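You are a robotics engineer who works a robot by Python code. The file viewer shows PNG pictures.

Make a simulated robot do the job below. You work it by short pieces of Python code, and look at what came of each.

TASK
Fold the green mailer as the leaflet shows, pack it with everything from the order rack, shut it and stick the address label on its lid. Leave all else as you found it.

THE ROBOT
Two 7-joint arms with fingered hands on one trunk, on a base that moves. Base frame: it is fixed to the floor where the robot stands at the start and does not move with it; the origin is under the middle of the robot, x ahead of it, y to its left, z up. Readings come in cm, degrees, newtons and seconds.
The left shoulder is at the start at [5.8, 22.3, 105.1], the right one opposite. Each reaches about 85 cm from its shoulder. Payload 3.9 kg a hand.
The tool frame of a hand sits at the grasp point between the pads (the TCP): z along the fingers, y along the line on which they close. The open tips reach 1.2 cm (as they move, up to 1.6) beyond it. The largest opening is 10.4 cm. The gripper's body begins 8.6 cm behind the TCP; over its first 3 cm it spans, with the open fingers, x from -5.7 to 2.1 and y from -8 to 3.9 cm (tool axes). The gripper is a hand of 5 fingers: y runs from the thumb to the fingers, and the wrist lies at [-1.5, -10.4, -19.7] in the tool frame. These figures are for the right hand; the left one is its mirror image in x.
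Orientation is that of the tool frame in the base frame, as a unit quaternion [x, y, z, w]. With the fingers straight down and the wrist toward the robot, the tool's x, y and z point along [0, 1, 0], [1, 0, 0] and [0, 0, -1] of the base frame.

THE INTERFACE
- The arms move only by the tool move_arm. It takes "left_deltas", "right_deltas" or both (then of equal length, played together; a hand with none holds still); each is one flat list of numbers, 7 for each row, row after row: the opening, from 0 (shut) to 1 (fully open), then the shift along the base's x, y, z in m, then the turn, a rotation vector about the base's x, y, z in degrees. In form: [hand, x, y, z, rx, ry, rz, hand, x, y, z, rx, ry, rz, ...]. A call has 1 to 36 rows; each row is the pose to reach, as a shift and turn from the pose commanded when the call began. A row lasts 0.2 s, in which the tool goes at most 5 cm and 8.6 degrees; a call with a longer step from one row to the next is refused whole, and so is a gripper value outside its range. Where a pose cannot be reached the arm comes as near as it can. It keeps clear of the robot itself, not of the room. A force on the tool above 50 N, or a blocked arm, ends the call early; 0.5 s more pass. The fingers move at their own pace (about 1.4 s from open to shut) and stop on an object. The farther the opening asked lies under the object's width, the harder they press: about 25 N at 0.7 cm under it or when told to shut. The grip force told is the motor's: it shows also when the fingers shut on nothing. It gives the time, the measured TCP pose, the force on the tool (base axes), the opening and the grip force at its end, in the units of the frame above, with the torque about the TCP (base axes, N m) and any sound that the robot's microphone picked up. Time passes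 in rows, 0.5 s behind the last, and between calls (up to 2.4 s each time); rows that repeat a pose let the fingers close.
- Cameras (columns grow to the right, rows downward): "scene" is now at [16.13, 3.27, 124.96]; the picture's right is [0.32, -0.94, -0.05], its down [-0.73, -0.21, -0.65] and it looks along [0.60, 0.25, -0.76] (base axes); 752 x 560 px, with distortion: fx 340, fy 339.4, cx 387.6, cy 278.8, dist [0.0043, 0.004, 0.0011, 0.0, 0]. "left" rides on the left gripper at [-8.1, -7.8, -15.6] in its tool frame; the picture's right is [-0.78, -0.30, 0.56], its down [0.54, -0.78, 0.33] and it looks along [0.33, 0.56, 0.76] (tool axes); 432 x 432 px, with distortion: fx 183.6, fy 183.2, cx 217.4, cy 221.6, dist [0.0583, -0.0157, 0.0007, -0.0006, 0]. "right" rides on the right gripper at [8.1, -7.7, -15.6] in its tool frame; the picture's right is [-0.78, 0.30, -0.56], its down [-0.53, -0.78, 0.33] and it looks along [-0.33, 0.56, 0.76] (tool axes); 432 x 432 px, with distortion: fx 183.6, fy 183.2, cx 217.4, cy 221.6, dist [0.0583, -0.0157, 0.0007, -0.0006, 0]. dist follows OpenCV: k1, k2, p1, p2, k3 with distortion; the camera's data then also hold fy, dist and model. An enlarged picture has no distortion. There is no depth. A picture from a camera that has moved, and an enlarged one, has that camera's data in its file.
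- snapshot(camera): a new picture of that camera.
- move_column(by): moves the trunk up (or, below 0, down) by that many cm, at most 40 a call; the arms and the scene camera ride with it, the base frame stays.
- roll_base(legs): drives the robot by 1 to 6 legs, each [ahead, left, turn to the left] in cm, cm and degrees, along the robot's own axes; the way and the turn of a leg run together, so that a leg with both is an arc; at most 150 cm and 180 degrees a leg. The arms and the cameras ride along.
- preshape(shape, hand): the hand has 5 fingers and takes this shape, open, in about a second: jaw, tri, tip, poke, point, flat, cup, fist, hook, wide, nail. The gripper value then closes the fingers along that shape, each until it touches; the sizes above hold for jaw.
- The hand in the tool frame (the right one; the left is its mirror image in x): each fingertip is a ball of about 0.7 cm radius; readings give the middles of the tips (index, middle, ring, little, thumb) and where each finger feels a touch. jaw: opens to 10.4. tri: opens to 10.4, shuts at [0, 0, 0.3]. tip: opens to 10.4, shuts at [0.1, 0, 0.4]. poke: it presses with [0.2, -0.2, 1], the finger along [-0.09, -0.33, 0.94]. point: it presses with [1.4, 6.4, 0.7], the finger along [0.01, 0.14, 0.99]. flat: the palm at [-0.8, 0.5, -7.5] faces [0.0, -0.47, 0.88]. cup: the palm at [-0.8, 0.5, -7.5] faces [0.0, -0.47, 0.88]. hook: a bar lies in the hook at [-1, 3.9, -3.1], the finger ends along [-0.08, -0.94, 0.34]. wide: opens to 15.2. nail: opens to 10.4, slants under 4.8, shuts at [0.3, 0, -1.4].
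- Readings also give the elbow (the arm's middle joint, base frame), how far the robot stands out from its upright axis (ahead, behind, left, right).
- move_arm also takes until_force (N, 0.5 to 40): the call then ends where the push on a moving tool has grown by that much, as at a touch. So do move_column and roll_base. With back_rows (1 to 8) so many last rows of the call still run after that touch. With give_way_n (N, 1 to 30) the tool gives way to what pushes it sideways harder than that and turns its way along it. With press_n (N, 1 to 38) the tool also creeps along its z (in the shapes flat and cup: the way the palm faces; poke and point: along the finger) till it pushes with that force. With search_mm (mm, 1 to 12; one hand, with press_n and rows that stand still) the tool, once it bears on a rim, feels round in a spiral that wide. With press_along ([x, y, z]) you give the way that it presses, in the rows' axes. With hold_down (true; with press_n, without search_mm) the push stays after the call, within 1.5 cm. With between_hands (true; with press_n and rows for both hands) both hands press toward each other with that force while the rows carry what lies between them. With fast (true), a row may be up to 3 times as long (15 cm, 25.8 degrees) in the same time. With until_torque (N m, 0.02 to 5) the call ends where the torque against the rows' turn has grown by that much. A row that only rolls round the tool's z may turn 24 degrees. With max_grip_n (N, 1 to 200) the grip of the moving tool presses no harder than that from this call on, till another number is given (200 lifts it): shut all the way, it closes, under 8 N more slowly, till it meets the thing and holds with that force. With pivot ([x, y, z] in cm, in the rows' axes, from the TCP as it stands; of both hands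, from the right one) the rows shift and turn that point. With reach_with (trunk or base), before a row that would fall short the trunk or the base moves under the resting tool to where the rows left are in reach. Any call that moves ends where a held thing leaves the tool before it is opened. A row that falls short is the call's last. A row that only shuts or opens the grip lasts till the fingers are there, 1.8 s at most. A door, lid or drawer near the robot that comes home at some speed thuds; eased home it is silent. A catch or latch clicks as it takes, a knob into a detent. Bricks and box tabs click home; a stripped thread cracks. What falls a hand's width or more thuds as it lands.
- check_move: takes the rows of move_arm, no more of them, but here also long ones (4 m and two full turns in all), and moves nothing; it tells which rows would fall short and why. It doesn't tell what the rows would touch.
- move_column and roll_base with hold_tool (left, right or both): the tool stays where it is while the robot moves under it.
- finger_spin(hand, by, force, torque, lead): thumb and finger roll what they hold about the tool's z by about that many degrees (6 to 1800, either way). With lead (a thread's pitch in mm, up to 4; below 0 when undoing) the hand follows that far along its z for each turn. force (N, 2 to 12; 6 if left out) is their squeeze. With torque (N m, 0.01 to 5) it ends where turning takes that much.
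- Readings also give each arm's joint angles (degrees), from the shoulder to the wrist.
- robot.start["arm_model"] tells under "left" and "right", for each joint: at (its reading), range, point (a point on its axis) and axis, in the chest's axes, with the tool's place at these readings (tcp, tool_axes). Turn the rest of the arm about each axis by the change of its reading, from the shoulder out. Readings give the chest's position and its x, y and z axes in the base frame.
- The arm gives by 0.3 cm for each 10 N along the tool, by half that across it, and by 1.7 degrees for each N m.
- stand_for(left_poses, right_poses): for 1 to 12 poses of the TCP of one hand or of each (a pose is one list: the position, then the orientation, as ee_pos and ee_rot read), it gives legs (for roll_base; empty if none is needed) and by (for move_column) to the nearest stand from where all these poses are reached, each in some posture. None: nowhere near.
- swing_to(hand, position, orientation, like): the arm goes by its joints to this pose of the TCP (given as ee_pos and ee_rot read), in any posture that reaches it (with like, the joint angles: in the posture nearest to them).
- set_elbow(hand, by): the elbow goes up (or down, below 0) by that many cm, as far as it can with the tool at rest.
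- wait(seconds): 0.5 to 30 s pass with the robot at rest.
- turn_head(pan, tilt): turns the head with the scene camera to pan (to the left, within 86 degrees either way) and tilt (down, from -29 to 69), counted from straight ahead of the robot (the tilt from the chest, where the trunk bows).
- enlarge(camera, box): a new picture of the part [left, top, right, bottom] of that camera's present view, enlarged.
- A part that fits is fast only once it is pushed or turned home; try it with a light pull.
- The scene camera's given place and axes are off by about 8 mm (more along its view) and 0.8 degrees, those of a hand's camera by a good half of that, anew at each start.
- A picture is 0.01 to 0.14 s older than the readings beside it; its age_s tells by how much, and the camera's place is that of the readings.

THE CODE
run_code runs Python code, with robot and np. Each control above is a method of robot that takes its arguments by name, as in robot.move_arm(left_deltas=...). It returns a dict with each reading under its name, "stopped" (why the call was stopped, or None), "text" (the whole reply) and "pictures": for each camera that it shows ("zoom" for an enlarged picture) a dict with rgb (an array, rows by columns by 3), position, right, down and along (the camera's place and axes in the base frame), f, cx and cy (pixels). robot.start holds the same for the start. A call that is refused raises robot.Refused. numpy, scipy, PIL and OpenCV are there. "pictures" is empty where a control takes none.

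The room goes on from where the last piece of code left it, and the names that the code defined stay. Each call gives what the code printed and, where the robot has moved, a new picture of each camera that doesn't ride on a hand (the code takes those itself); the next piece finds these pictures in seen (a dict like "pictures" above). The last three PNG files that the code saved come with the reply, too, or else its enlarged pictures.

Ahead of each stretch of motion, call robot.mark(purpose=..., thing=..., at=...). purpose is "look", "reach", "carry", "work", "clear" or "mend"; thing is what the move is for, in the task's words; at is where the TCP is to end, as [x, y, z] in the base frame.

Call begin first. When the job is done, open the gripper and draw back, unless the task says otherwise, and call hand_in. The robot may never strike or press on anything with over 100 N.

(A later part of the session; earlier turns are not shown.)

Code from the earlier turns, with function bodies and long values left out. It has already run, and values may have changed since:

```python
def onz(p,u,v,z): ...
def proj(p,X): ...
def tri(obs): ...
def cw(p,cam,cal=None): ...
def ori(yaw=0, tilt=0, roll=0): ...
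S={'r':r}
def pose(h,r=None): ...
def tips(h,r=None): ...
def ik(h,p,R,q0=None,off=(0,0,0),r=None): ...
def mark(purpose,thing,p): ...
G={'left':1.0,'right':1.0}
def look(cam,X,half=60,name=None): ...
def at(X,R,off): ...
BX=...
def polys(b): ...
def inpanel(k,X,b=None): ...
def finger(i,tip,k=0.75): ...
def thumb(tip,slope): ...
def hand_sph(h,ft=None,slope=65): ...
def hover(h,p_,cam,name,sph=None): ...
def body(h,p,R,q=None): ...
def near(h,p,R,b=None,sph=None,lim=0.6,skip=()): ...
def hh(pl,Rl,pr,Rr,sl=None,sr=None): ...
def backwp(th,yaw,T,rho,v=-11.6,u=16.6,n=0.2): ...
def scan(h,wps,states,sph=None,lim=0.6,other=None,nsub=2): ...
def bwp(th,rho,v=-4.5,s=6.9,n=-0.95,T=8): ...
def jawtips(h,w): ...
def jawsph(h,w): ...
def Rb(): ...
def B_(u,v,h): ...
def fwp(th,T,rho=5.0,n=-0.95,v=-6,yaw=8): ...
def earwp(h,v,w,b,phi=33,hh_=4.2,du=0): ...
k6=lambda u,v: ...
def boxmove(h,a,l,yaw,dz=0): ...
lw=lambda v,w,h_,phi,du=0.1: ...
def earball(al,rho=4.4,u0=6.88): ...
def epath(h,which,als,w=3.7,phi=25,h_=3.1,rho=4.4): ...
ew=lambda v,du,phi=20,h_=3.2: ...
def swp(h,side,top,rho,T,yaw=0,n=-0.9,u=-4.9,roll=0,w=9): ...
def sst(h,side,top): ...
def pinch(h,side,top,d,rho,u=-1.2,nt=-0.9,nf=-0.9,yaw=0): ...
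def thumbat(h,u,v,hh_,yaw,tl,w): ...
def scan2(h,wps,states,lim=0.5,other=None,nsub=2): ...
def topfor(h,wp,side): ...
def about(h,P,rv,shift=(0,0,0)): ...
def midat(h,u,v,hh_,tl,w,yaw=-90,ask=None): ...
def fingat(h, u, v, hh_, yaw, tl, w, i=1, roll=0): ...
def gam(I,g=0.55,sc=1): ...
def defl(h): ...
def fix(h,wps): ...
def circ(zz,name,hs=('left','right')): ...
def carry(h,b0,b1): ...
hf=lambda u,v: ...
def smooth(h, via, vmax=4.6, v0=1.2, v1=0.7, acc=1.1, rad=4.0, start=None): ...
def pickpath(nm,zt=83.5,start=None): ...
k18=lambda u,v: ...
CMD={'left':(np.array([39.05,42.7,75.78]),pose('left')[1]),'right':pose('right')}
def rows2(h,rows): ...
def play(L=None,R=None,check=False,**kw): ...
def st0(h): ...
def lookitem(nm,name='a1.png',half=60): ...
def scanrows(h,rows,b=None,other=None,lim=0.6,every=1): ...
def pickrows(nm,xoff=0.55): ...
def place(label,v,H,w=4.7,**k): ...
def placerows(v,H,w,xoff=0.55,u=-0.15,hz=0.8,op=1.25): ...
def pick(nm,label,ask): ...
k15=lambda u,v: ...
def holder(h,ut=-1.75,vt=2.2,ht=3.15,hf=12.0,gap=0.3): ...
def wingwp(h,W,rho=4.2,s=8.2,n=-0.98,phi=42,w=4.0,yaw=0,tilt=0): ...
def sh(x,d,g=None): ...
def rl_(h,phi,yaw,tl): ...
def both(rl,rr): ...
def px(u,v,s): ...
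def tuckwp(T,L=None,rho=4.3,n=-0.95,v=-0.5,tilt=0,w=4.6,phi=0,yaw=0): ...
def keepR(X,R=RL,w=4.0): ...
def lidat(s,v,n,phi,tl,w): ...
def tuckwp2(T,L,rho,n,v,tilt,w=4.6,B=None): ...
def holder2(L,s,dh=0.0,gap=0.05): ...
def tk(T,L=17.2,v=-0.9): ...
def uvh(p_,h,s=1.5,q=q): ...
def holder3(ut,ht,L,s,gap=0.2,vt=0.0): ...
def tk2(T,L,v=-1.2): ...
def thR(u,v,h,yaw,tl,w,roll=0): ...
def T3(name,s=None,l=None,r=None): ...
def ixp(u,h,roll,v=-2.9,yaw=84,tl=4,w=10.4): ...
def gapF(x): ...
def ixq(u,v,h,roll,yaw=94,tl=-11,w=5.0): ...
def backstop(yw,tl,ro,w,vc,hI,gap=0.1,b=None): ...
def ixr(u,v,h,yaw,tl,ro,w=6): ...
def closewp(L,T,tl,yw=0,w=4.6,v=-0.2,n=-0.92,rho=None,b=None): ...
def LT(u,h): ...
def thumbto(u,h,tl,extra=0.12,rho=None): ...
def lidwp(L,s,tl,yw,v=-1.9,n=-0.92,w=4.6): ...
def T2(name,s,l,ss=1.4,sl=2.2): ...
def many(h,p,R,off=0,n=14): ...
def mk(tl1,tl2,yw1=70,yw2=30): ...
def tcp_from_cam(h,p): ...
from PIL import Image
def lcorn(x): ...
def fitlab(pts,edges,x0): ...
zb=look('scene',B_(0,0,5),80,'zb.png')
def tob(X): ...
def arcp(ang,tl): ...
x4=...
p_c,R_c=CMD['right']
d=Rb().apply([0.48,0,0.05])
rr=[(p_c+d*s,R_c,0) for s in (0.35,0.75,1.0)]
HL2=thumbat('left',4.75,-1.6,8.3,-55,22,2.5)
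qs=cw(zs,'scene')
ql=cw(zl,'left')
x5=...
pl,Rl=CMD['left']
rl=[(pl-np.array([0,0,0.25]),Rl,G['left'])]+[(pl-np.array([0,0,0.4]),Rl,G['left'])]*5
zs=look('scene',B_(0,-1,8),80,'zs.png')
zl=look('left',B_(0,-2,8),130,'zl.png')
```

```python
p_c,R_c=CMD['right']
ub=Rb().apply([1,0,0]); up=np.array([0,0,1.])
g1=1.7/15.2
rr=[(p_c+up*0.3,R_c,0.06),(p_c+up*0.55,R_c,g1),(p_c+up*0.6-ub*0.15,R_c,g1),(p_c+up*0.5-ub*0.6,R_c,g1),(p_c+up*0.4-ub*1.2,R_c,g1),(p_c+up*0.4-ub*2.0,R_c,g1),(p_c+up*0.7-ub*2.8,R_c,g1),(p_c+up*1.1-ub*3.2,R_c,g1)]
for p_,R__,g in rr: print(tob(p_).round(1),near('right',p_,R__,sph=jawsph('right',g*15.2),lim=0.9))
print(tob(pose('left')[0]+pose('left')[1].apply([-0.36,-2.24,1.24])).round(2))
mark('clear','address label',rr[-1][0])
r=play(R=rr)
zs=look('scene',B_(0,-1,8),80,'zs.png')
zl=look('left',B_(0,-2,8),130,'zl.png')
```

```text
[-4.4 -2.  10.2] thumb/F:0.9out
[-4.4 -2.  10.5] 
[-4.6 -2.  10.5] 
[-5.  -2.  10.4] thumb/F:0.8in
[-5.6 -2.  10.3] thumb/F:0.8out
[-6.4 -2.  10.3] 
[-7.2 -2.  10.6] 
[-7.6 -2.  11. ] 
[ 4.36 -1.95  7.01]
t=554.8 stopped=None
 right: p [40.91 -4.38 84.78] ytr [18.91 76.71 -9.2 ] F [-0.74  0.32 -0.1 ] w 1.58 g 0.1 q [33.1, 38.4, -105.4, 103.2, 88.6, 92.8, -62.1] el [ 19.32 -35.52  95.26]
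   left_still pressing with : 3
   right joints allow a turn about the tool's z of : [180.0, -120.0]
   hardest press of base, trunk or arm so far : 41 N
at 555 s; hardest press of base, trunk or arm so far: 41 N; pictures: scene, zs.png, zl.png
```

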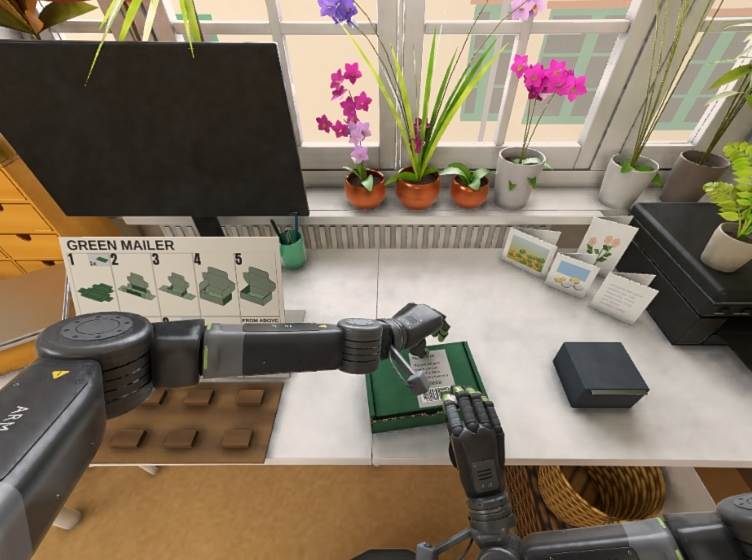

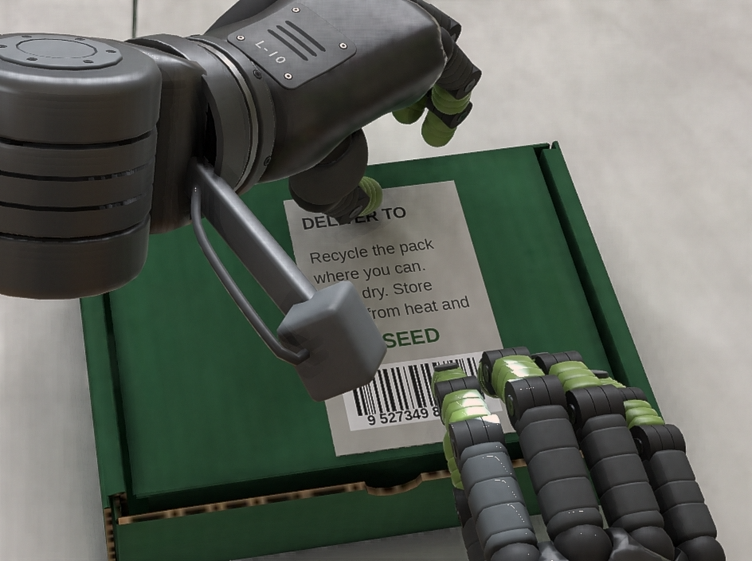

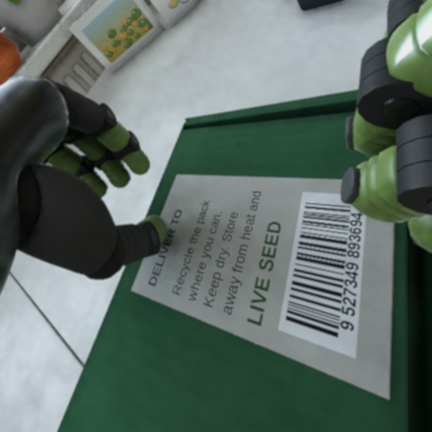

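```python
qs=cw(zs,'scene')
for n,a_,h_ in(('FL',(133,499),6.4),('RR',(533,149),6.7),('lFL',(283,200),6.68),('lFR',(454,180),6.68),('lNL',(335,457),6.43),('near',(440,442),6.43)):
    X=onz(qs,*a_,73.7+h_); print(n,tob(X).round(2))
print(np.round(jawtips('right',0),2),np.round(jawtips('right',2.5),2),np.round(jawtips('right',6),2),sep='\n')
qR=np.array(S['r']['right_joint angles']); pl,Rl=pose('left')
for yaw,tl,w in((0,45,1.7),(0,30,1.7),(0,15,1.7),(15,25,1.7),(30,20,1.7),(0,0,1.7),(45,10,1.7),(0,50,0)):
    P=fingat('right',-4.3,-2,7.15,yaw,tl,w)
    q,e,_=ik('right',P[0],P[1],qR)
    print(yaw,tl,w,near('right',P[0],P[1],sph=jawsph('right',w),lim=0.5),q.round(),round(e,2),hh(pl,Rl,P[0],P[1],jawsph('left',2.5),jawsph('right',w)))
```

```text
FL [-6.71  9.83  6.4 ]
RR [ 6.2  -9.73  6.7 ]
lFL [5.26 1.78 6.68]
lFR [ 5.15 -5.82  6.68]
lNL [-6.25  1.98  6.43]
near [-6.27 -2.16  6.43]
[[ 0.58  0.72  0.4 ]
 [-1.1   0.72  0.45]
 [-2.8   0.77  0.05]
 [-4.3   0.62 -1.2 ]
 [ 0.   -0.72  0.3 ]]
[[ 0.58  1.97  0.42]
 [-1.1   1.97  0.47]
 [-2.8   2.02  0.07]
 [-4.3   1.87 -1.32]
 [ 0.   -1.97  0.3 ]]
[[ 0.58  3.72  0.45]
 [-1.1   3.72  0.5 ]
 [-2.8   3.77  0.1 ]
 [-4.3   3.62 -1.5 ]
 [ 0.   -3.72  0.3 ]]
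0 45 1.7 thumb/F:-0.8out thumbtip/T:-0.6out thumbtip/F:-0.1in middletip/lid:0.1out indextip/lid:0.2out thumb/T:0.2out ringtip/lid:0.4out thumbtip/lid:0.4in [  38.   39. -101.  116.  126.   81.  -75.] 0.0 (4.3, 'cam', 'palm')
0 30 1.7 thumbtip/F:-0.5in thumb/F:-0.4out thumbtip/T:-0.1out middletip/lid:0.1out indextip/lid:0.2out thumbtip/lid:0.2in ringtip/lid:0.5out [  45.   40. -100.  123.  149.   80.  -83.] 0.0 (3.4, 'cam', 'palm')
0 15 1.7 thumbtip/F:-0.4in thumb/F:0.1out middletip/lid:0.1out indextip/lid:0.2out thumbtip/T:0.3out thumbtip/lid:0.4out [  -7.    6.  -28.  126.  162.   66. -159.] 0.76 (1.9, 'cam', 'palm')
15 25 1.7 thumbtip/F:-0.7in thumb/F:-0.3out middletip/lid:0.1out indextip/lid:0.2out thumbtip/T:0.2out thumbtip/lid:0.4in ringtip/lid:0.5out [  59.   48. -110.  125.  156.   61.  -82.] 0.0 (3.9, 'cam', 'palm')
30 20 1.7 thumbtip/F:-0.7out thumb/F:-0.2out middletip/lid:0.1out indextip/lid:0.2out thumbtip/T:0.3out ringtip/lid:0.5out thumbtip/lid:0.5out [  80.   48. -128.  123.  159.   42.  -77.] 0.0 (4.2, 'cam', 'palm')
0 0 1.7 middletip/lid:0.1out indextip/lid:0.2out thumbtip/F:0.3in middle/lid:0.5out [  -0.   -6.  -23.  122.  162.   86. -170.] 2.19 (0.5, 'cam', 'cuff')
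45 10 1.7 thumbtip/F:-0.3in middletip/lid:0.1out indextip/lid:0.2out thumb/F:0.3out thumbtip/lid:0.4out thumbtip/T:0.4out ringtip/lid:0.5out [ 100.   39. -145.  118.  162.   23.  -71.] 0.11 (3.6, 'thumb1', 'ring1')
0 50 0 thumb/lid:-0.8out thumbtip/lid:-0.7in thumb/T:-0.6in thumb/F:-0.5out middletip/lid:0.1out indextip/lid:0.2out thumbtip/T:0.2in ringtip/lid:0.4out [  37.   38. -101.  113.  120.   82.  -72.] 0.0 (4.2, 'cam', 'palm')
at 555 s; hardest press of base, trunk or arm so far: 41 N; pictures: none, as the robot has not moved
```

```python
import os,glob,time
fs=sorted(glob.glob('*.png'),key=os.path.getmtime); print(os.getcwd(),fs)
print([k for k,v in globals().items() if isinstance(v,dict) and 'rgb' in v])
```

```text
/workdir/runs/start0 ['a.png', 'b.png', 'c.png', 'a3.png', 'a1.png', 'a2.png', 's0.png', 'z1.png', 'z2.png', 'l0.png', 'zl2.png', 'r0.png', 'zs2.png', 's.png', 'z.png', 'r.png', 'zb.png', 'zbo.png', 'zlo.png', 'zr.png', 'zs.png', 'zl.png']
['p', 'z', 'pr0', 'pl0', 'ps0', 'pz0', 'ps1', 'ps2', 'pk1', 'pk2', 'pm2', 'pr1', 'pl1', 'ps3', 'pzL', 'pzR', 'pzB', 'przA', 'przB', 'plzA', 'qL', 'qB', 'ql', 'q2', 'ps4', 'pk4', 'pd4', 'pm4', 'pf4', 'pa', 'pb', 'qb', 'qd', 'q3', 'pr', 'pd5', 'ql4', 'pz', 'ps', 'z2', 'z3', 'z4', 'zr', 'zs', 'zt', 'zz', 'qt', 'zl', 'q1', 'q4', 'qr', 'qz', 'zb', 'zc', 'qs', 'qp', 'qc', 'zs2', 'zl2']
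at 555 s; hardest press of base, trunk or arm so far: 41 N; pictures: none, as the robot has not moved
```

```python
ims=[]
for f in ['a.png','b.png','c.png','a3.png','a1.png','a2.png','z1.png','z2.png']:
    ims.append(Image.open(f).convert('RGB').resize((376,280)))
for k in ['pz0','pk1','pk2','pm2','pzL','pzR','pzB','pk4','pd4','pm4','pf4','pa','pb','pd5','z3','z4']:
    ims.append(Image.fromarray(globals()[k]['rgb']).resize((376,280)))
M=Image.new('RGB',(376*6,280*4))
for i,im in enumerate(ims): M.paste(im,(376*(i%6),280*(i//6)))
M.resize((1692,840)).save('m.png')
```

```text
at 555 s; hardest press of base, trunk or arm so far: 41 N; pictures: m.png
```

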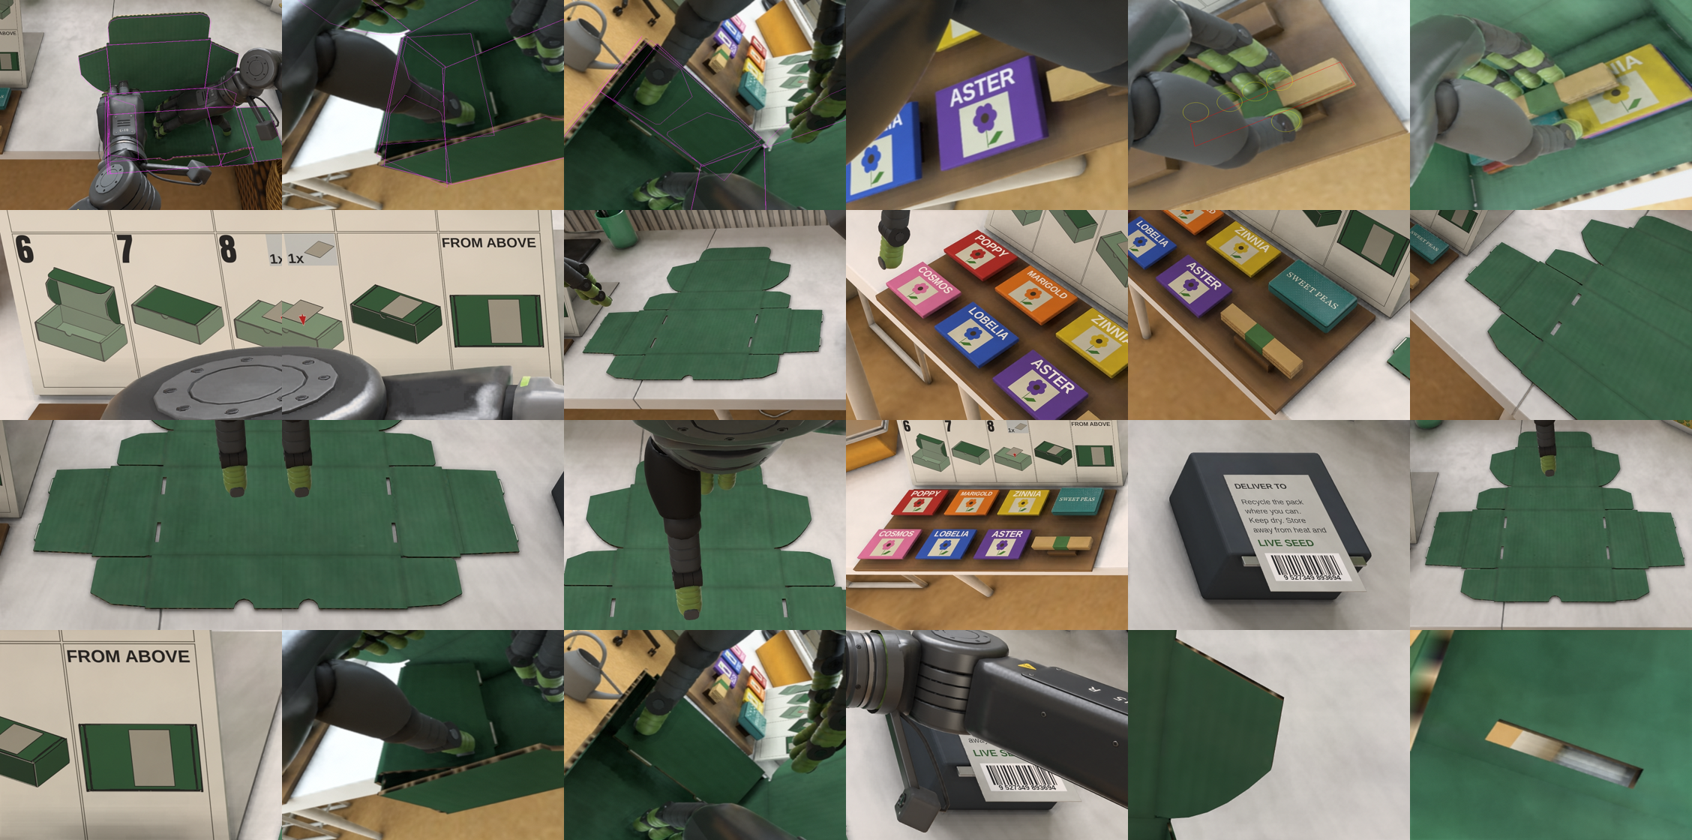

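```python
path=[(-0.5,-1.9),(-0.5,-4.5),(3.9,-4.5),(3.9,0.6),(-5,0.6),(-5,-4.5)]
qL=np.array(S['r']['left_joint angles']); qR=np.array(S['r']['right_joint angles'])
LP=[thumbat('left',u,v,7.3,-55,22,2.5) for u,v in path]
for P in LP:
    q,e,_=ik('left',P[0],P[1],qL); print(q.round(),round(e,2),near('left',P[0],P[1],sph=jawsph('left',2.5),lim=0.9))
for u0,yaw,tl,w in((-4,0,50,1.7),(-4,10,45,1.7),(-4,20,45,1.7),(-4,20,35,1.7),(-4,0,35,1.7),(-4,35,40,1.7),(-2,20,45,1.7)):
    R__=Rb()*ori(yaw,tl); P=(at(B_(u0,-10.5,7.55),R__,jawtips('right',w)[4]),R__,w/15.2)
    q,e,_=ik('right',P[0],P[1],qR)
    print(u0,yaw,tl,near('right',P[0],P[1],sph=jawsph('right',w),lim=0.6),q.round(),round(e,2),min(hh(L[0],L[1],P[0],P[1],jawsph('left',2.5),jawsph('right',w)) for L in LP))
```

```text
[ 64.  22. -99.  99.   5. -38.  70.] 0.0 thumbtip/lid:0.1out thumb/lid:0.6out
[ 65.  17. -98.  96.   6. -38.  70.] 0.0 thumbtip/lid:0.1out thumb/lid:0.6out
[ 68.  16. -99.  88.  11. -31.  68.] 0.0 thumbtip/lid:0.0out thumb/lid:0.5out
[ 68.  24. -99.  94.  10. -29.  68.] 0.0 thumbtip/lid:0.0out thumb/lid:0.5out
[ 61.  26. -99. 110.   0. -44.  71.] 0.0 thumbtip/lid:0.3out thumb/lid:0.8out
[ 62.  17. -99. 103.   2. -46.  72.] 0.0 thumbtip/lid:0.3out thumb/lid:0.8out
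-4 0 50 thumbtip/SR:0.2out thumb/SR:0.3out thumbtip/IR:0.4in thumbtip/FR:0.5in thumb/IR:0.5in thumbtip/OR:0.6in [  43.   54. -102.  116.  120.   72.  -62.] 0.0 (-0.4, 'index1', 'index1')
-4 10 45 thumbtip/SR:0.2out thumb/SR:0.4out thumbtip/IR:0.4in thumbtip/FR:0.5in thumbtip/OR:0.6in [  49.   59. -105.  117.  121.   58.  -59.] 0.0 (-0.5, 'index1', 'index1')
-4 20 45 thumbtip/SR:0.2out thumb/SR:0.4out thumbtip/IR:0.4in thumbtip/FR:0.5in thumbtip/OR:0.6in [  52.   62. -106.  114.  110.   46.  -49.] 0.0 (-0.9, 'index1', 'index1')
-4 20 35 thumbtip/SR:0.2out thumbtip/IR:0.4in thumbtip/FR:0.5in thumb/SR:0.5out thumbtip/OR:0.6in [  60.   63. -109.  118.  130.   39.  -62.] 0.0 (-0.6, 'middle1', 'index2')
-4 0 35 thumbtip/SR:0.2out thumbtip/IR:0.4in thumbtip/FR:0.5in thumb/SR:0.5out thumbtip/OR:0.6in [  51.   56. -102.  122.  144.   66.  -73.] 0.0 (-1.6, 'cam', 'cam')
-4 35 40 thumbtip/SR:0.2out thumbtip/IR:0.4in thumbtip/FR:0.5in thumb/SR:0.5out thumbtip/OR:0.6in [  62.   65. -110.  109.   90.   28.  -27.] 0.0 (-1.2, 'index1', 'index1')
-2 20 45 thumbtip/SR:0.2out thumb/SR:0.4out thumbtip/IR:0.4in thumbtip/OR:0.6in [  54.   61. -105.  111.  111.   44.  -48.] 0.0 (-0.2, 'index1', 'index2')
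at 555 s; hardest press of base, trunk or arm so far: 41 N; pictures: none, as the robot has not moved
```

```python
path=[(-0.5,-1.9),(-0.5,-4.3),(3.7,-4.3),(3.7,0.4),(-4.8,0.4),(-4.8,-4.3)]
for ly,lt,lw in((-40,22,1.0),(-30,22,1.0),(-45,22,0.6)):
  LP=[thumbat('left',u,v,7.3,ly,lt,lw) for u,v in path]
  print('L',ly,lt,lw,[ (ik('left',P[0],P[1],qL)[0].round().tolist(),round(ik('left',P[0],P[1],qL)[1],2)) for P in LP[2::2]],near('left',LP[2][0],LP[2][1],sph=jawsph('left',lw),lim=0.9),'|',near('left',LP[4][0],LP[4][1],sph=jawsph('left',lw),lim=0.9))
  for u0,yaw,tl,w in((-5.5,0,65,1.7),(-5.5,0,55,1.0),(-5.5,-10,60,1.0),(-5.5,10,60,1.0),(-5.5,0,72,1.0)):
    R__=Rb()*ori(yaw,tl); P=(at(B_(u0,-10.5,7.55),R__,jawtips('right',w)[4]),R__,w/15.2)
    q,e,_=ik('right',P[0],P[1],qR)
    print('   ',u0,yaw,tl,near('right',P[0],P[1],sph=jawsph('right',w),lim=0.45),q.round(),round(e,2),min(hh(L[0],L[1],P[0],P[1],jawsph('left',lw),jawsph('right',w)) for L in LP))
```

```text
L -40 22 1.0 [([62.0, 14.0, -95.0, 92.0, 2.0, -50.0, 78.0], np.float64(0.0)), ([56.0, 22.0, -97.0, 112.0, -7.0, -63.0, 80.0], np.float64(0.0))] thumbtip/lid:0.0out thumb/lid:0.4out middletip/lid:0.7out indextip/lid:0.8out | thumbtip/lid:0.3out thumb/lid:0.7out
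    -5.5 0 65 thumb/SR:0.1out thumb/F:0.2in thumbtip/SR:0.2out thumb/OR:0.3in thumb/IR:0.3in thumb/FR:0.4in thumbtip/IR:0.4in [  37.   50. -104.  107.  101.   84.  -54.] 0.0 (1.6, 'index1', 'index2')
    -5.5 0 55 thumb/SR:0.2out thumbtip/SR:0.2out thumb/F:0.4in thumb/IR:0.4in thumbtip/IR:0.4in [  40.   53. -103.  114.  112.   77.  -59.] 0.0 (1.5, 'index1', 'index2')
    -5.5 -10 60 thumb/SR:0.1out thumbtip/SR:0.2out thumb/F:0.3in thumb/IR:0.3in thumbtip/IR:0.4in [  34.   46. -100.  111.  110.   89.  -64.] 0.0 (1.7, 'index1', 'index2')
    -5.5 10 60 thumb/SR:0.1out thumbtip/SR:0.2out thumb/F:0.3in thumb/OR:0.3in thumb/FR:0.4out thumb/IR:0.4in thumbtip/IR:0.4in [  42.   56. -107.  109.   99.   72.  -47.] 0.0 (1.6, 'index1', 'index2')
    -5.5 0 72 thumb/F:-0.2out thumb/SR:-0.1out thumb/FR:0.1in thumb/OR:0.1in thumbtip/SR:0.2out thumb/IR:0.2in thumbtip/IR:0.4in [  35.   47. -104.  100.   94.   89.  -50.] 0.0 (2.0, 'index2', 'indextip')
L -30 22 1.0 [([61.0, 11.0, -95.0, 91.0, -1.0, -62.0, 83.0], np.float64(0.0)), ([54.0, 18.0, -97.0, 111.0, -9.0, -75.0, 85.0], np.float64(0.0))] thumbtip/lid:0.0out thumb/lid:0.4out middletip/lid:0.7out indextip/lid:0.8out | thumbtip/lid:0.3out thumb/lid:0.7out
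    -5.5 0 65 thumb/SR:0.1out thumb/F:0.2in thumbtip/SR:0.2out thumb/OR:0.3in thumb/IR:0.3in thumb/FR:0.4in thumbtip/IR:0.4in [  37.   50. -104.  107.  101.   84.  -54.] 0.0 (2.2, 'index1', 'index2')
    -5.5 0 55 thumb/SR:0.2out thumbtip/SR:0.2out thumb/F:0.4in thumb/IR:0.4in thumbtip/IR:0.4in [  40.   53. -103.  114.  112.   77.  -59.] 0.0 (2.0, 'index1', 'index2')
    -5.5 -10 60 thumb/SR:0.1out thumbtip/SR:0.2out thumb/F:0.3in thumb/IR:0.3in thumbtip/IR:0.4in [  34.   46. -100.  111.  110.   89.  -64.] 0.0 (2.3, 'index1', 'index2')
    -5.5 10 60 thumb/SR:0.1out thumbtip/SR:0.2out thumb/F:0.3in thumb/OR:0.3in thumb/FR:0.4out thumb/IR:0.4in thumbtip/IR:0.4in [  42.   56. -107.  109.   99.   72.  -47.] 0.0 (2.2, 'index1', 'index2')
    -5.5 0 72 thumb/F:-0.2out thumb/SR:-0.1out thumb/FR:0.1in thumb/OR:0.1in thumbtip/SR:0.2out thumb/IR:0.2in thumbtip/IR:0.4in [  35.   47. -104.  100.   94.   89.  -50.] 0.0 (2.6, 'index2', 'indextip')
L -45 22 0.6 [([63.0, 16.0, -96.0, 92.0, 4.0, -44.0, 75.0], np.float64(0.0)), ([57.0, 24.0, -98.0, 112.0, -5.0, -57.0, 78.0], np.float64(0.0))] thumbtip/lid:0.0out thumb/lid:0.4out middletip/lid:0.6out indextip/lid:0.7out | thumbtip/lid:0.3out thumb/lid:0.7out middletip/lid:0.8out
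    -5.5 0 65 thumb/SR:0.1out thumb/F:0.2in thumbtip/SR:0.2out thumb/OR:0.3in thumb/IR:0.3in thumb/FR:0.4in thumbtip/IR:0.4in [  37.   50. -104.  107.  101.   84.  -54.] 0.0 (1.5, 'index1', 'index2')
    -5.5 0 55 thumb/SR:0.2out thumbtip/SR:0.2out thumb/F:0.4in thumb/IR:0.4in thumbtip/IR:0.4in [  40.   53. -103.  114.  112.   77.  -59.] 0.0 (1.4, 'index1', 'index2')
    -5.5 -10 60 thumb/SR:0.1out thumbtip/SR:0.2out thumb/F:0.3in thumb/IR:0.3in thumbtip/IR:0.4in [  34.   46. -100.  111.  110.   89.  -64.] 0.0 (1.6, 'index1', 'index2')
    -5.5 10 60 thumb/SR:0.1out thumbtip/SR:0.2out thumb/F:0.3in thumb/OR:0.3in thumb/FR:0.4out thumb/IR:0.4in thumbtip/IR:0.4in [  42.   56. -107.  109.   99.   72.  -47.] 0.0 (1.4, 'index1', 'index2')
    -5.5 0 72 thumb/F:-0.2out thumb/SR:-0.1out thumb/FR:0.1in thumb/OR:0.1in thumbtip/SR:0.2out thumb/IR:0.2in thumbtip/IR:0.4in [  35.   47. -104.  100.   94.   89.  -50.] 0.0 (1.8, 'index1', 'index2')
at 555 s; hardest press of base, trunk or arm so far: 41 N; pictures: none, as the robot has not moved
```

```python
P_=polys(BX)
for k in ('WL','WR','T','lid','SR'):
    X=np.array([tob(x) for x in P_[k]]); print(k,X.min(0).round(2),X.max(0).round(2))
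CMD['left']=pose('left')
print([tob(t).round(2) for t in tips('left')][4])
LC=thumbat('left',-0.3,-1.7,7.9,-40,22,1.0)
pl,Rl=CMD['left']
rl=smooth('left',[(pl+up*0.9,Rl,2.4/15.2),thumbat('left',1.5,-1.7,8.7,-43,22,1.3),LC],start=st0('left'),vmax=1.6,v0=0.5,v1=0.5,acc=0.4,rad=1.5)
def rthumb(u,v,h_,yaw,tl,w):
    R__=Rb()*ori(yaw,tl); return (at(B_(u,v,h_),R__,jawtips('right',w)[4]),R__,w/15.2)
RH=rthumb(-5.0,-10.5,8.1,0,55,1.0)
rr=smooth('right',[rthumb(-6.5,-7.5,10.2,0,64,1.3),RH],start=st0('right'),vmax=2.6,v0=0.8,v1=0.5,acc=0.6,rad=3)
print(len(rl),len(rr)); both(rl,rr); scanrows('right',rr); scanrows('left',rl)
X=onz(cw(zb,'scene'),676,378,73.7+6.8); print(tob(X).round(2)); X=onz(cw(zb,'scene'),692,375,73.7+6.8); print(tob(X).round(2))
play(L=rl,R=rr,check=True)
```

```text
WL [-5.47  9.1   0.67] [6.63 9.75 6.48]
WR [-5.47 -9.85  0.63] [ 6.63 -9.75  6.48]
T [-6.49 -9.22  0.22] [-6.27  9.22  6.07]
lid [-6.27 -9.78  6.07] [6.78 9.78 6.48]
SR [ -6.45 -11.     6.4 ] [  6.45 -10.3    6.42]
[ 4.46 -1.25  7.64]
7 7
[(4.6, 'cam', 'index1'), (5.3, 'cam', 'index0'), (5.1, 'cam', 'palm'), (5.6, 'cam', 'palm'), (6.4, 'index0', 'index2'), (6.1, 'index1', 'index2'), (6.0, 'index1', 'index2')]
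7 rows; worst (8.7, 'cuff', 'table', 0) (99,) q [  40.   53. -103.  115.  112.   76.  -60.]
7 rows; worst (14.8, 'cuff', 'table', 6) (99,) q [ 60.  19. -96. 103.  -1. -57.  78.]
[ -6.65 -10.15   6.8 ]
[ -6.63 -10.81   6.8 ]
7 rows: every row is in reach
left
at 555 s; hardest press of base, trunk or arm so far: 41 N; pictures: scene
```

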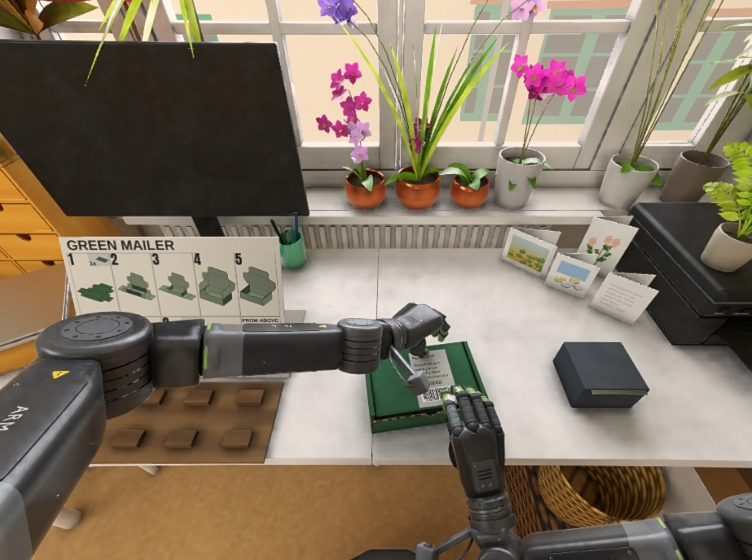

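```python
LC=thumbat('left',-0.3,-1.7,8.0,-40,22,1.0)
rl=smooth('left',[(pl+up*0.9,Rl,2.4/15.2),thumbat('left',1.5,-1.7,8.8,-43,22,1.3),LC],start=st0('left'),vmax=1.6,v0=0.5,v1=0.5,acc=0.4,rad=1.5)
RH=rthumb(-5.0,-10.35,8.3,0,55,1.0)
rr=smooth('right',[rthumb(-6.5,-7.5,10.2,0,64,1.3),RH],start=st0('right'),vmax=2.6,v0=0.8,v1=0.5,acc=0.6,rad=3)
mark('reach','address label',LC[0])
r=play(L=rl,R=rr,until_force=6)
print([tob(t).round(2) for t in tips('left')][4],[tob(t).round(2) for t in tips('right')][4])
zs=look('scene',B_(0,-3,8),80,'zs.png')
zl=look('left',B_(-2,-5,8),130,'zl.png')
zr=look('right',B_(-4,-9,7.5),60,'zr.png')
```

```text
t=559.9 stopped=None
 left: p [49.05 -3.6  82.46] ytr [-31.69  22.03   0.12] F [ 0.11 -0.34 -0.7 ] w 0.96 g 0.1 q [59.1, 18.6, -94.4, 103.3, -1.3, -58.0, 77.3] el [ 32.26  36.53 101.46]
 right: p [ 45.08 -12.13  83.27] ytr [ 7.66 54.75  0.23] F [ 0.05  0.51 -1.1 ] w 0.98 g 0.1 q [39.9, 53.9, -102.0, 116.0, 112.7, 76.3, -60.4] el [ 18.65 -41.86 101.82]
   left joints allow a turn about the tool's z of : [170.0, -100.0]
   right joints allow a turn about the tool's z of : [160.0, -110.0]
   hardest press of base, trunk or arm so far : 41 N
[-0.3  -1.69  7.95] [ -5.01 -10.23   8.38]
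at 560 s; hardest press of base, trunk or arm so far: 41 N; pictures: scene, zs.png, zl.png, zr.png
```

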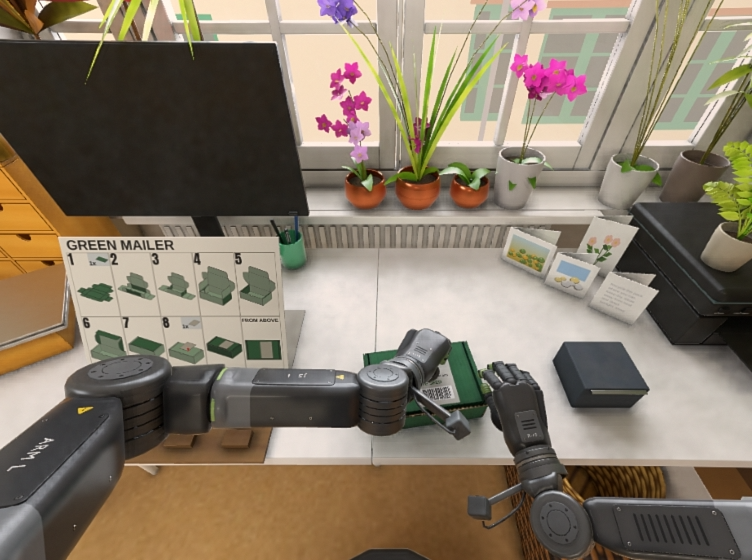

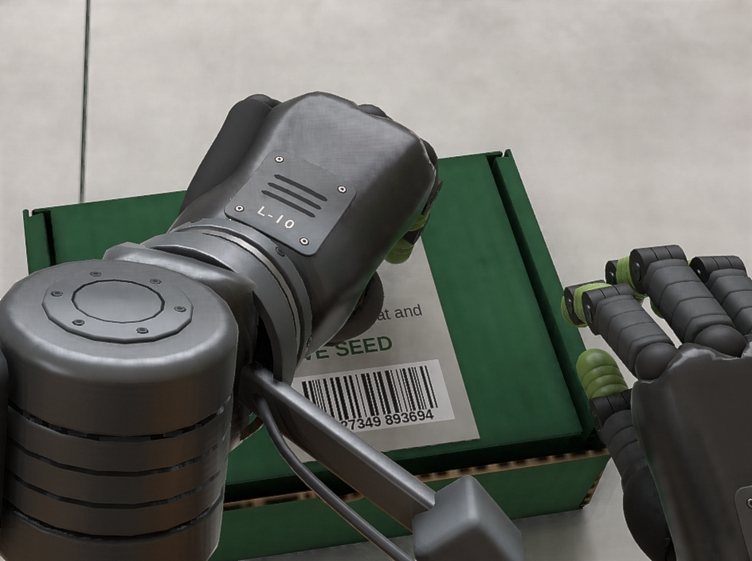

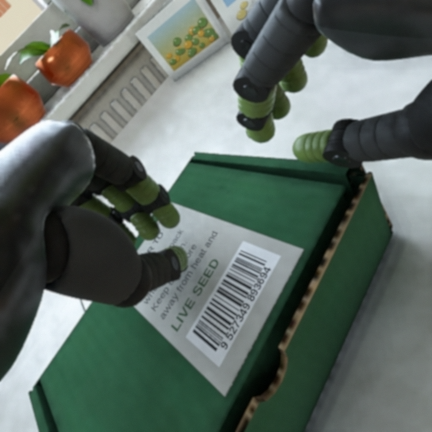

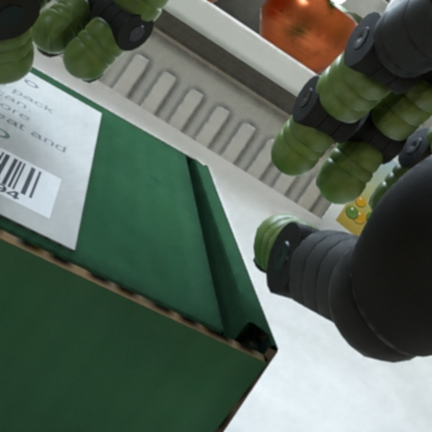

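```python
qs=cw(zs,'scene'); qr=cw(zr,'right'); ql=cw(zl,'left')
for n,a_,b_ in(('thumb',(600,374),(278,243)),('wall rear out',(509,150),(208,165)),('lid RR',(484,155),(187,158))):
    X,res=tri([(qs,*a_),(qr,*b_)]); print(n,tob(X).round(2),res)
for n,a_,h_ in(('wall out',(577,342),6.8),('wall in',(562,345),6.8),('lid edge',(552,345),6.5),('NR label',(479,438),6.43),('thumb',(600,374),8.3)):
    print(n,tob(onz(qs,*a_,73.7+h_)).round(2))
for n,a_,h_ in(('wall out',(262,320),6.8),('wall in',(238,320),6.8)):
    print(n,tob(onz(qr,*a_,73.7+h_)).round(2))
print(proj(qs,tips('right')[4]),proj(qr,tips('right')[4]))
```

```text
thumb [ -5.2  -10.47   8.09] [array([-1.9, -0.3]), array([2.5, 1.2])]
wall rear out [  6.6  -11.04   6.44] [array([ 1.4, -0.1]), array([-1.3, -0.5])]
lid RR [  6.64 -10.02   6.23] [array([ 3.4, -0.2]), array([-3.3, -1.2])]
wall out [ -3.11 -10.61   6.8 ]
wall in [-3.15 -9.97  6.8 ]
lid edge [-2.94 -9.68  6.5 ]
NR label [-6.28 -5.6   6.43]
thumb [ -5.32 -10.46   8.3 ]
wall out [ -7.03 -10.3    6.8 ]
wall in [-7.63 -9.48  6.8 ]
[[591.79 366.46]] [[277.57 228.02]]
at 560 s; hardest press of base, trunk or arm so far: 41 N; pictures: none, as the robot has not moved
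```

```python
pl,Rl=CMD['left']; pr_,Rr_=CMD['right']; vb=Rb().apply([0,1,0])
rl=[(pl-up*0.15,Rl,G['left'])]+[(pl-up*0.3,Rl,G['left'])]*8
rr=[(pr_+vb*0.3-up*0.15,Rr_,G['right'])]+[(pr_+vb*0.35-up*0.3,Rr_,G['right'])]*8
mark('work','address label',pl-up*0.5)
r=play(L=rl,R=rr,press_n=12,press_along=[0,0,-1],hold_down=True)
print([tob(t).round(2) for t in tips('left')],[tob(t).round(2) for t in tips('right')][4])
zs=look('scene',B_(0,-3,8),80,'zs.png')
zl=look('left',B_(-2,-5,8),130,'zl.png')
zr=look('right',B_(-4,-9,7.5),60,'zr.png')
```

```text
t=562.3 stopped=None
 left: p [48.98 -3.61 81.7 ] ytr [-31.76  22.62  -0.03] F [ 0.39  0.61 14.9 ] w 1.04 g 0.0 q [57.7, 18.6, -94.4, 102.0, -3.1, -56.5, 77.8] el [ 32.01  36.43 100.74]
 right: p [ 44.89 -11.51  81.84] ytr [ 7.61 55.52  0.45] F [-3.17  1.26 15.9 ] w 1.17 g 0.0 q [38.2, 51.5, -101.9, 112.2, 110.9, 76.9, -58.6] el [ 18.48 -41.17 100.99]
   left_mean force : [-2.11, 1.6, 11.73]
   left_still pressing with : 12
   left_touch : [None, None, None, None, [-0.36, -1.29, 1.17]]
   right_mean force : [-2.11, -0.48, 9.49]
   right_still pressing with : 12
   right_touch : [None, None, None, None, [-0.33, -1.41, 0.37]]
   left joints allow a turn about the tool's z of : [170.0, -90.0]
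   right joints allow a turn about the tool's z of : [160.0, -120.0]
   hardest press of base, trunk or arm so far : 41 N
[array([ 1.14, -3.68,  8.16]), array([ 2.28, -2.45,  8.15]), array([ 3.31, -1.11,  8.49]), array([3.94, 0.18, 9.67]), array([-0.23, -1.87,  7.33])] [-5.06 -9.7   7.39]
at 563 s; hardest press of base, trunk or arm so far: 41 N; pictures: scene, zs.png, zl.png, zr.png
```

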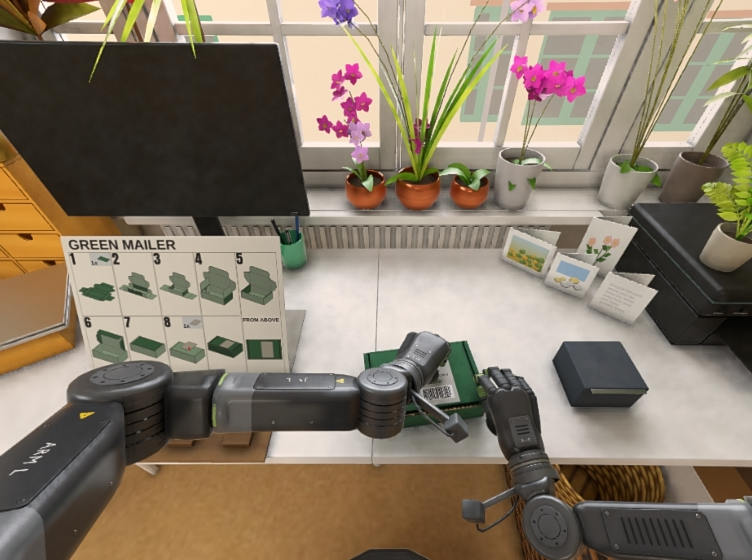

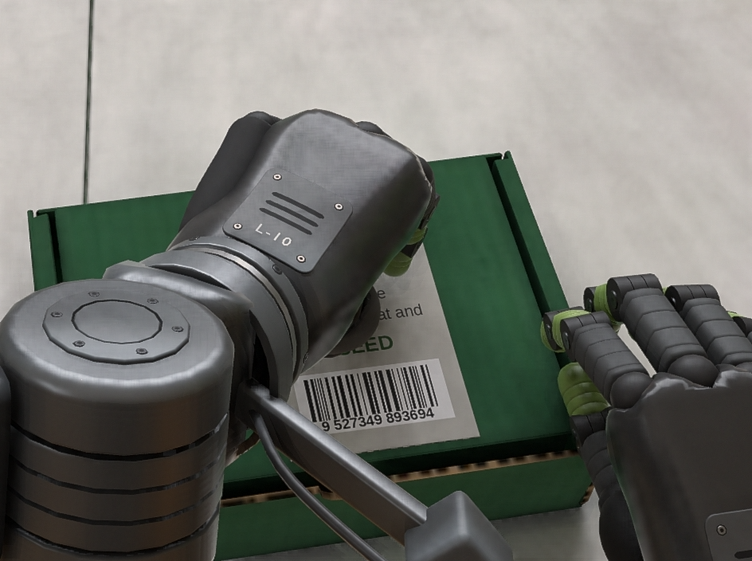

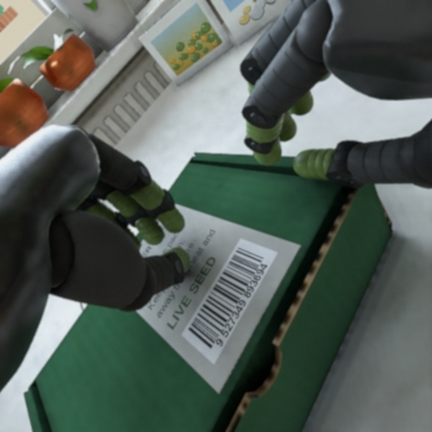

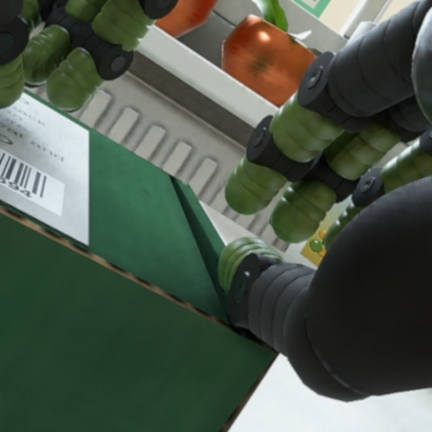

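```python
pl,Rl=CMD['left']
rl=[(pl+up*0.2+vb*s,Rl,G['left']) for s in (0.1,0.5,1.1,1.7,2.2,2.5)]
mark('work','address label',rl[-1][0])
r=play(L=rl,press_n=5,press_along=[0,0,-1])
print([tob(t).round(2) for t in tips('left')][4],[tob(t).round(2) for t in tips('right')][4])
zs=look('scene',B_(0,-3,8),80,'zs.png')
zl=look('left',B_(-2,-5,8),130,'zl.png')
```

```text
t=564.3 stopped=None
 left: p [48.54 -1.32 81.99] ytr [-31.72  22.49  -0.23] F [-1.63 -1.6   4.5 ] w 1.09 g 0.0 q [57.5, 22.8, -93.9, 106.1, -3.0, -56.2, 77.1] el [ 31.17  38.95 100.97]
   left_touch : [None, None, None, None, [-0.3, -1.99, 1.29]]
   right_still pressing with : 12
   right_touch : [None, None, None, None, [-0.26, -2.23, 0.56]]
   left joints allow a turn about the tool's z of : [190.0, -100.0]
   hardest press of base, trunk or arm so far : 41 N
[-0.57  0.8   7.31] [-4.94 -9.75  7.17]
at 564 s; hardest press of base, trunk or arm so far: 41 N; pictures: scene, zs.png, zl.png
```

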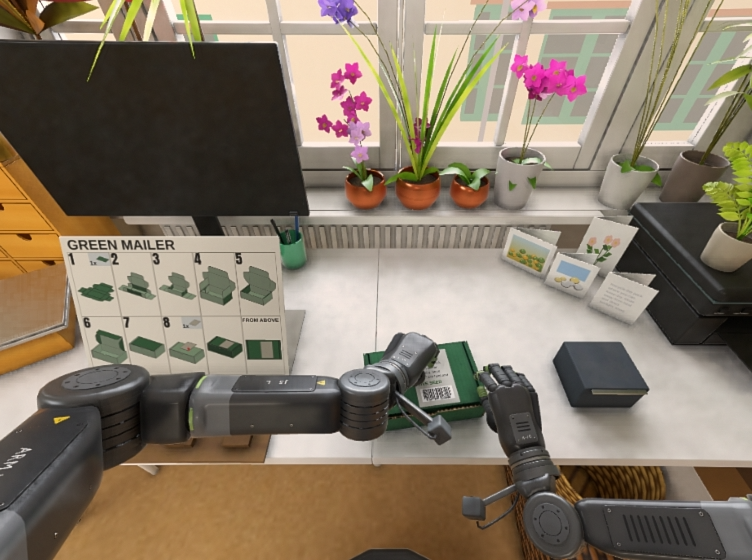

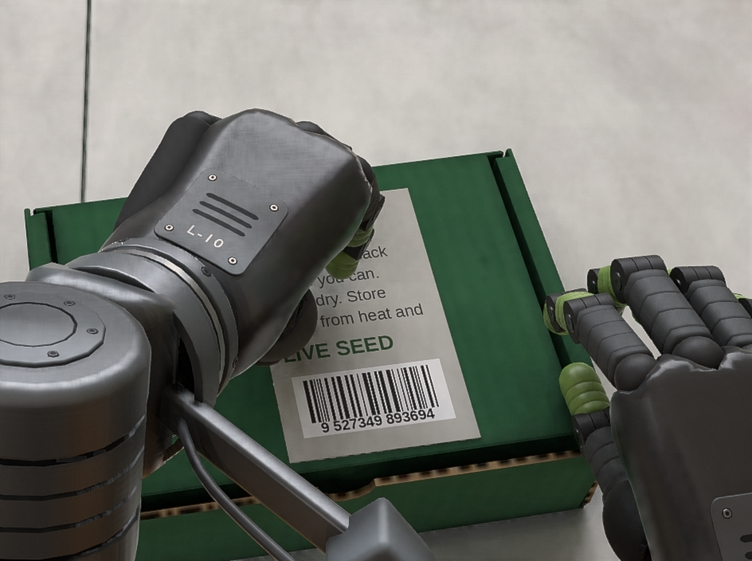

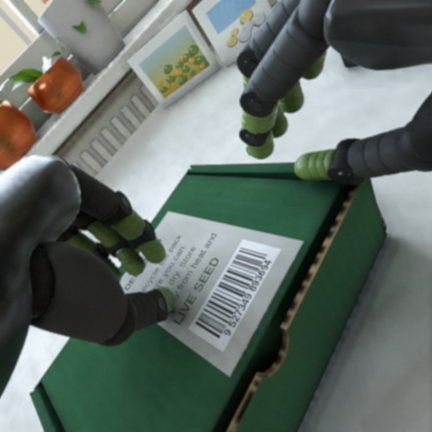

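```python
pl,Rl=CMD['left']; t0=tob(tips('left')[4])
def lp(u,v): return (pl+Rb().apply([u-t0[0],v-t0[1],0.02*(u-t0[0])]),Rl,G['left'])
rl=smooth('left',[lp(4.3,0.8),lp(4.3,-4.2),lp(-4.9,-3.8),lp(-4.9,0.8)],start=(pl,Rl,G['left']),vmax=1.4,v0=0.4,v1=0.4,acc=0.35,rad=1.0)
pr_,Rr_=pose('right')
print(len(rl),min(hh(p_,R__,pr_,Rr_,jawsph('left',1.0),jawsph('right',1.2)) for p_,R__,g in rl))
print([tob(p_+R__.apply(jawtips('left',1.0)[4]))[:2].round(1).tolist() for p_,R__,g in rl])
q=np.array(S['r']['left_joint angles'])
for p_,R__,g in rl[::4]:
    q,e,_=ik('left',p_,R__,q); print(q.round(),round(e,2))
```

```text
19 (1.1, 'index1', 'index2')
[[-0.0, 0.5], [0.7, 0.5], [1.8, 0.5], [3.2, 0.5], [4.4, -0.0], [4.5, -1.4], [4.5, -2.8], [4.3, -4.1], [3.0, -4.4], [1.6, -4.4], [0.2, -4.3], [-1.2, -4.2], [-2.6, -4.2], [-4.0, -4.1], [-4.7, -3.1], [-4.7, -1.7], [-4.7, -0.6], [-4.7, 0.1], [-4.7, 0.5]]
[ 58.  23. -94. 105.  -3. -55.  77.] 0.0
[ 61.  22. -93.  97.   1. -48.  76.] 0.0
[ 60.  14. -93.  93.   1. -52.  76.] 0.0
[ 57.  15. -94. 102.  -4. -60.  78.] 0.0
[ 55.  21. -96. 110.  -7. -63.  79.] 0.0
at 564 s; hardest press of base, trunk or arm so far: 41 N; pictures: none, as the robot has not moved
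```

```python
mark('work','address label',rl[-1][0])
r=play(L=rl,press_n=6,press_along=[0,0,-1])
print([tob(t).round(2) for t in tips('left')][4],[tob(t).round(2) for t in tips('right')][4])
zs=look('scene',B_(0,-3,8),80,'zs.png')
zl=look('left',B_(-2,-5,8),130,'zl.png')
zr=look('right',B_(-4,-5,7.5),70,'zr.png')
```

```text
t=568.7 stopped=None
 left: p [44.16 -1.81 81.61] ytr [-31.66  22.57  -0.15] F [ 0.15 -1.61  5.9 ] w 1.1 g 0.0 q [50.7, 22.7, -91.7, 111.6, -7.9, -62.0, 74.7] el [29.2  38.83 98.33]
   left_touch : [None, None, None, None, [-0.36, -1.53, 1.17]]
   right_still pressing with : 12
   right_touch : [None, None, None, None, [-0.26, -1.82, 0.53]]
   left joints allow a turn about the tool's z of : [180.0, -90.0]
   hardest press of base, trunk or arm so far : 41 N
[-4.92  0.6   7.13] [-5.03 -9.76  7.2 ]
at 569 s; hardest press of base, trunk or arm so far: 41 N; pictures: scene, zs.png, zl.png, zr.png
```

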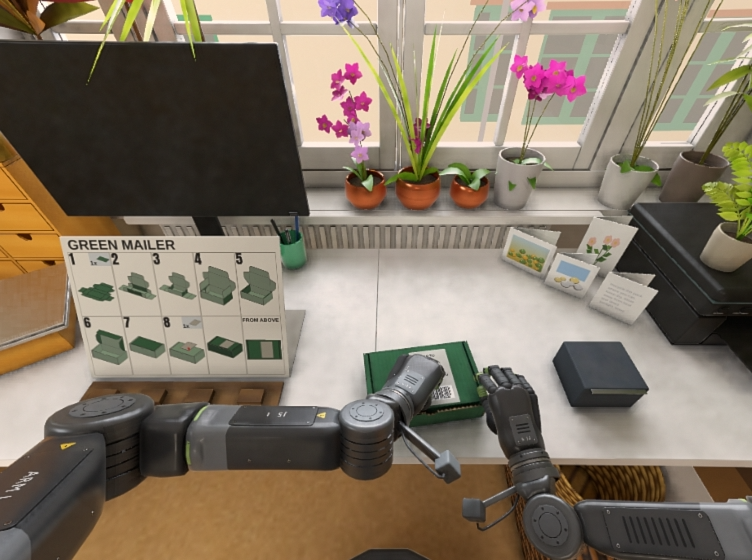

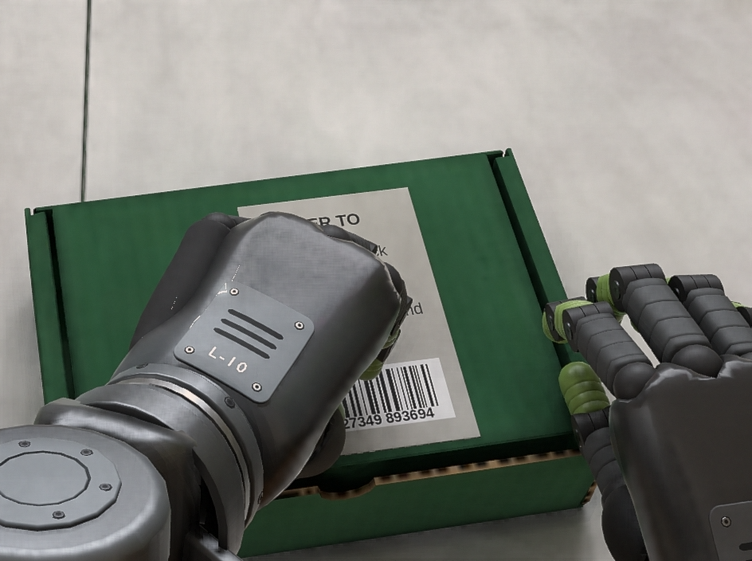

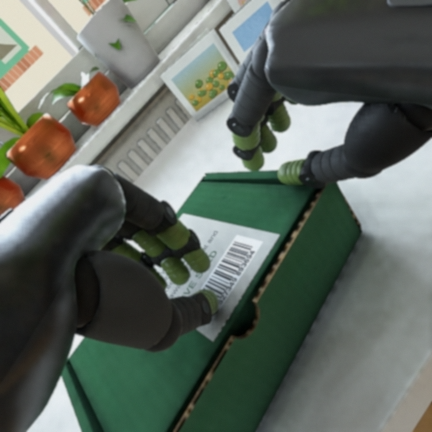

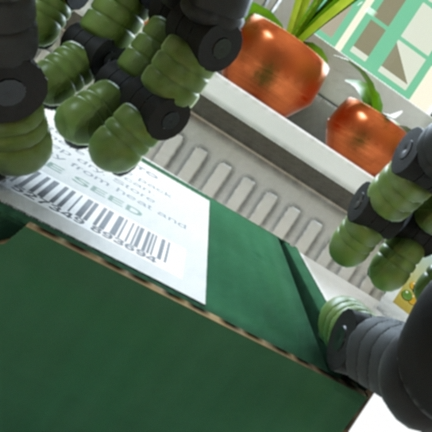

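```python
CMD['left']=pose('left'); CMD['right']=pose('right')
pl,Rl=CMD['left']; pr_,Rr_=CMD['right']
EL=(np.array([41,15,97.]),ori(-25,25),0.7); ER=(np.array([41,-23,97.]),ori(8,50),0.7)
rl=smooth('left',[(pl+up*4,Rl,G['left']),(np.array([43,3,91.]),Rl,0.3),EL],start=st0('left'),vmax=3.8,v0=0.8,v1=0.8,acc=0.9,rad=3)
rr=smooth('right',[(pr_+up*4,Rr_,G['right']),(np.array([43.5,-15,91.]),Rr_,0.3),ER],start=st0('right'),vmax=3.2,v0=0.8,v1=0.8,acc=0.8,rad=3)
both(rl,rr); scanrows('left',rl); scanrows('right',rr)
play(L=rl,R=rr,check=True)
```

```text
[(4.8, 'cam', 'cam'), (5.0, 'cam', 'cam'), (5.8, 'cam', 'cam'), (7.8, 'cam', 'cam'), (11.1, 'cam', 'cam'), (14.7, 'cam', 'cam'), (18.8, 'cam', 'cam'), (22.0, 'cam', 'cam'), (24.1, 'cam', 'cam'), (25.2, 'cam', 'cam')]
10 rows; worst (14.8, 'cuff', 'table', 0) (99,) q [ 73.  56. -93. 142.  10. -63.  79.]
    7:E1.1
    8:E2.0
    9:E2.4
10 rows; worst (9.4, 'cuff', 'table', 0) (99,) q [ 48.  91. -97. 142. 121.  57. -57.]
10 rows: left hand would fall short: row 8, 9, 10 (row 8: joint 4 at its end (1 is at the shoulder); short by 0.4 cm and 0.0 degrees; the last pose is in reach with the trunk moved by 5.0 cm; with reach_with the robot looks for a place from which the rows are in reach)
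left
at 569 s; hardest press of base, trunk or arm so far: 41 N; pictures: scene
```

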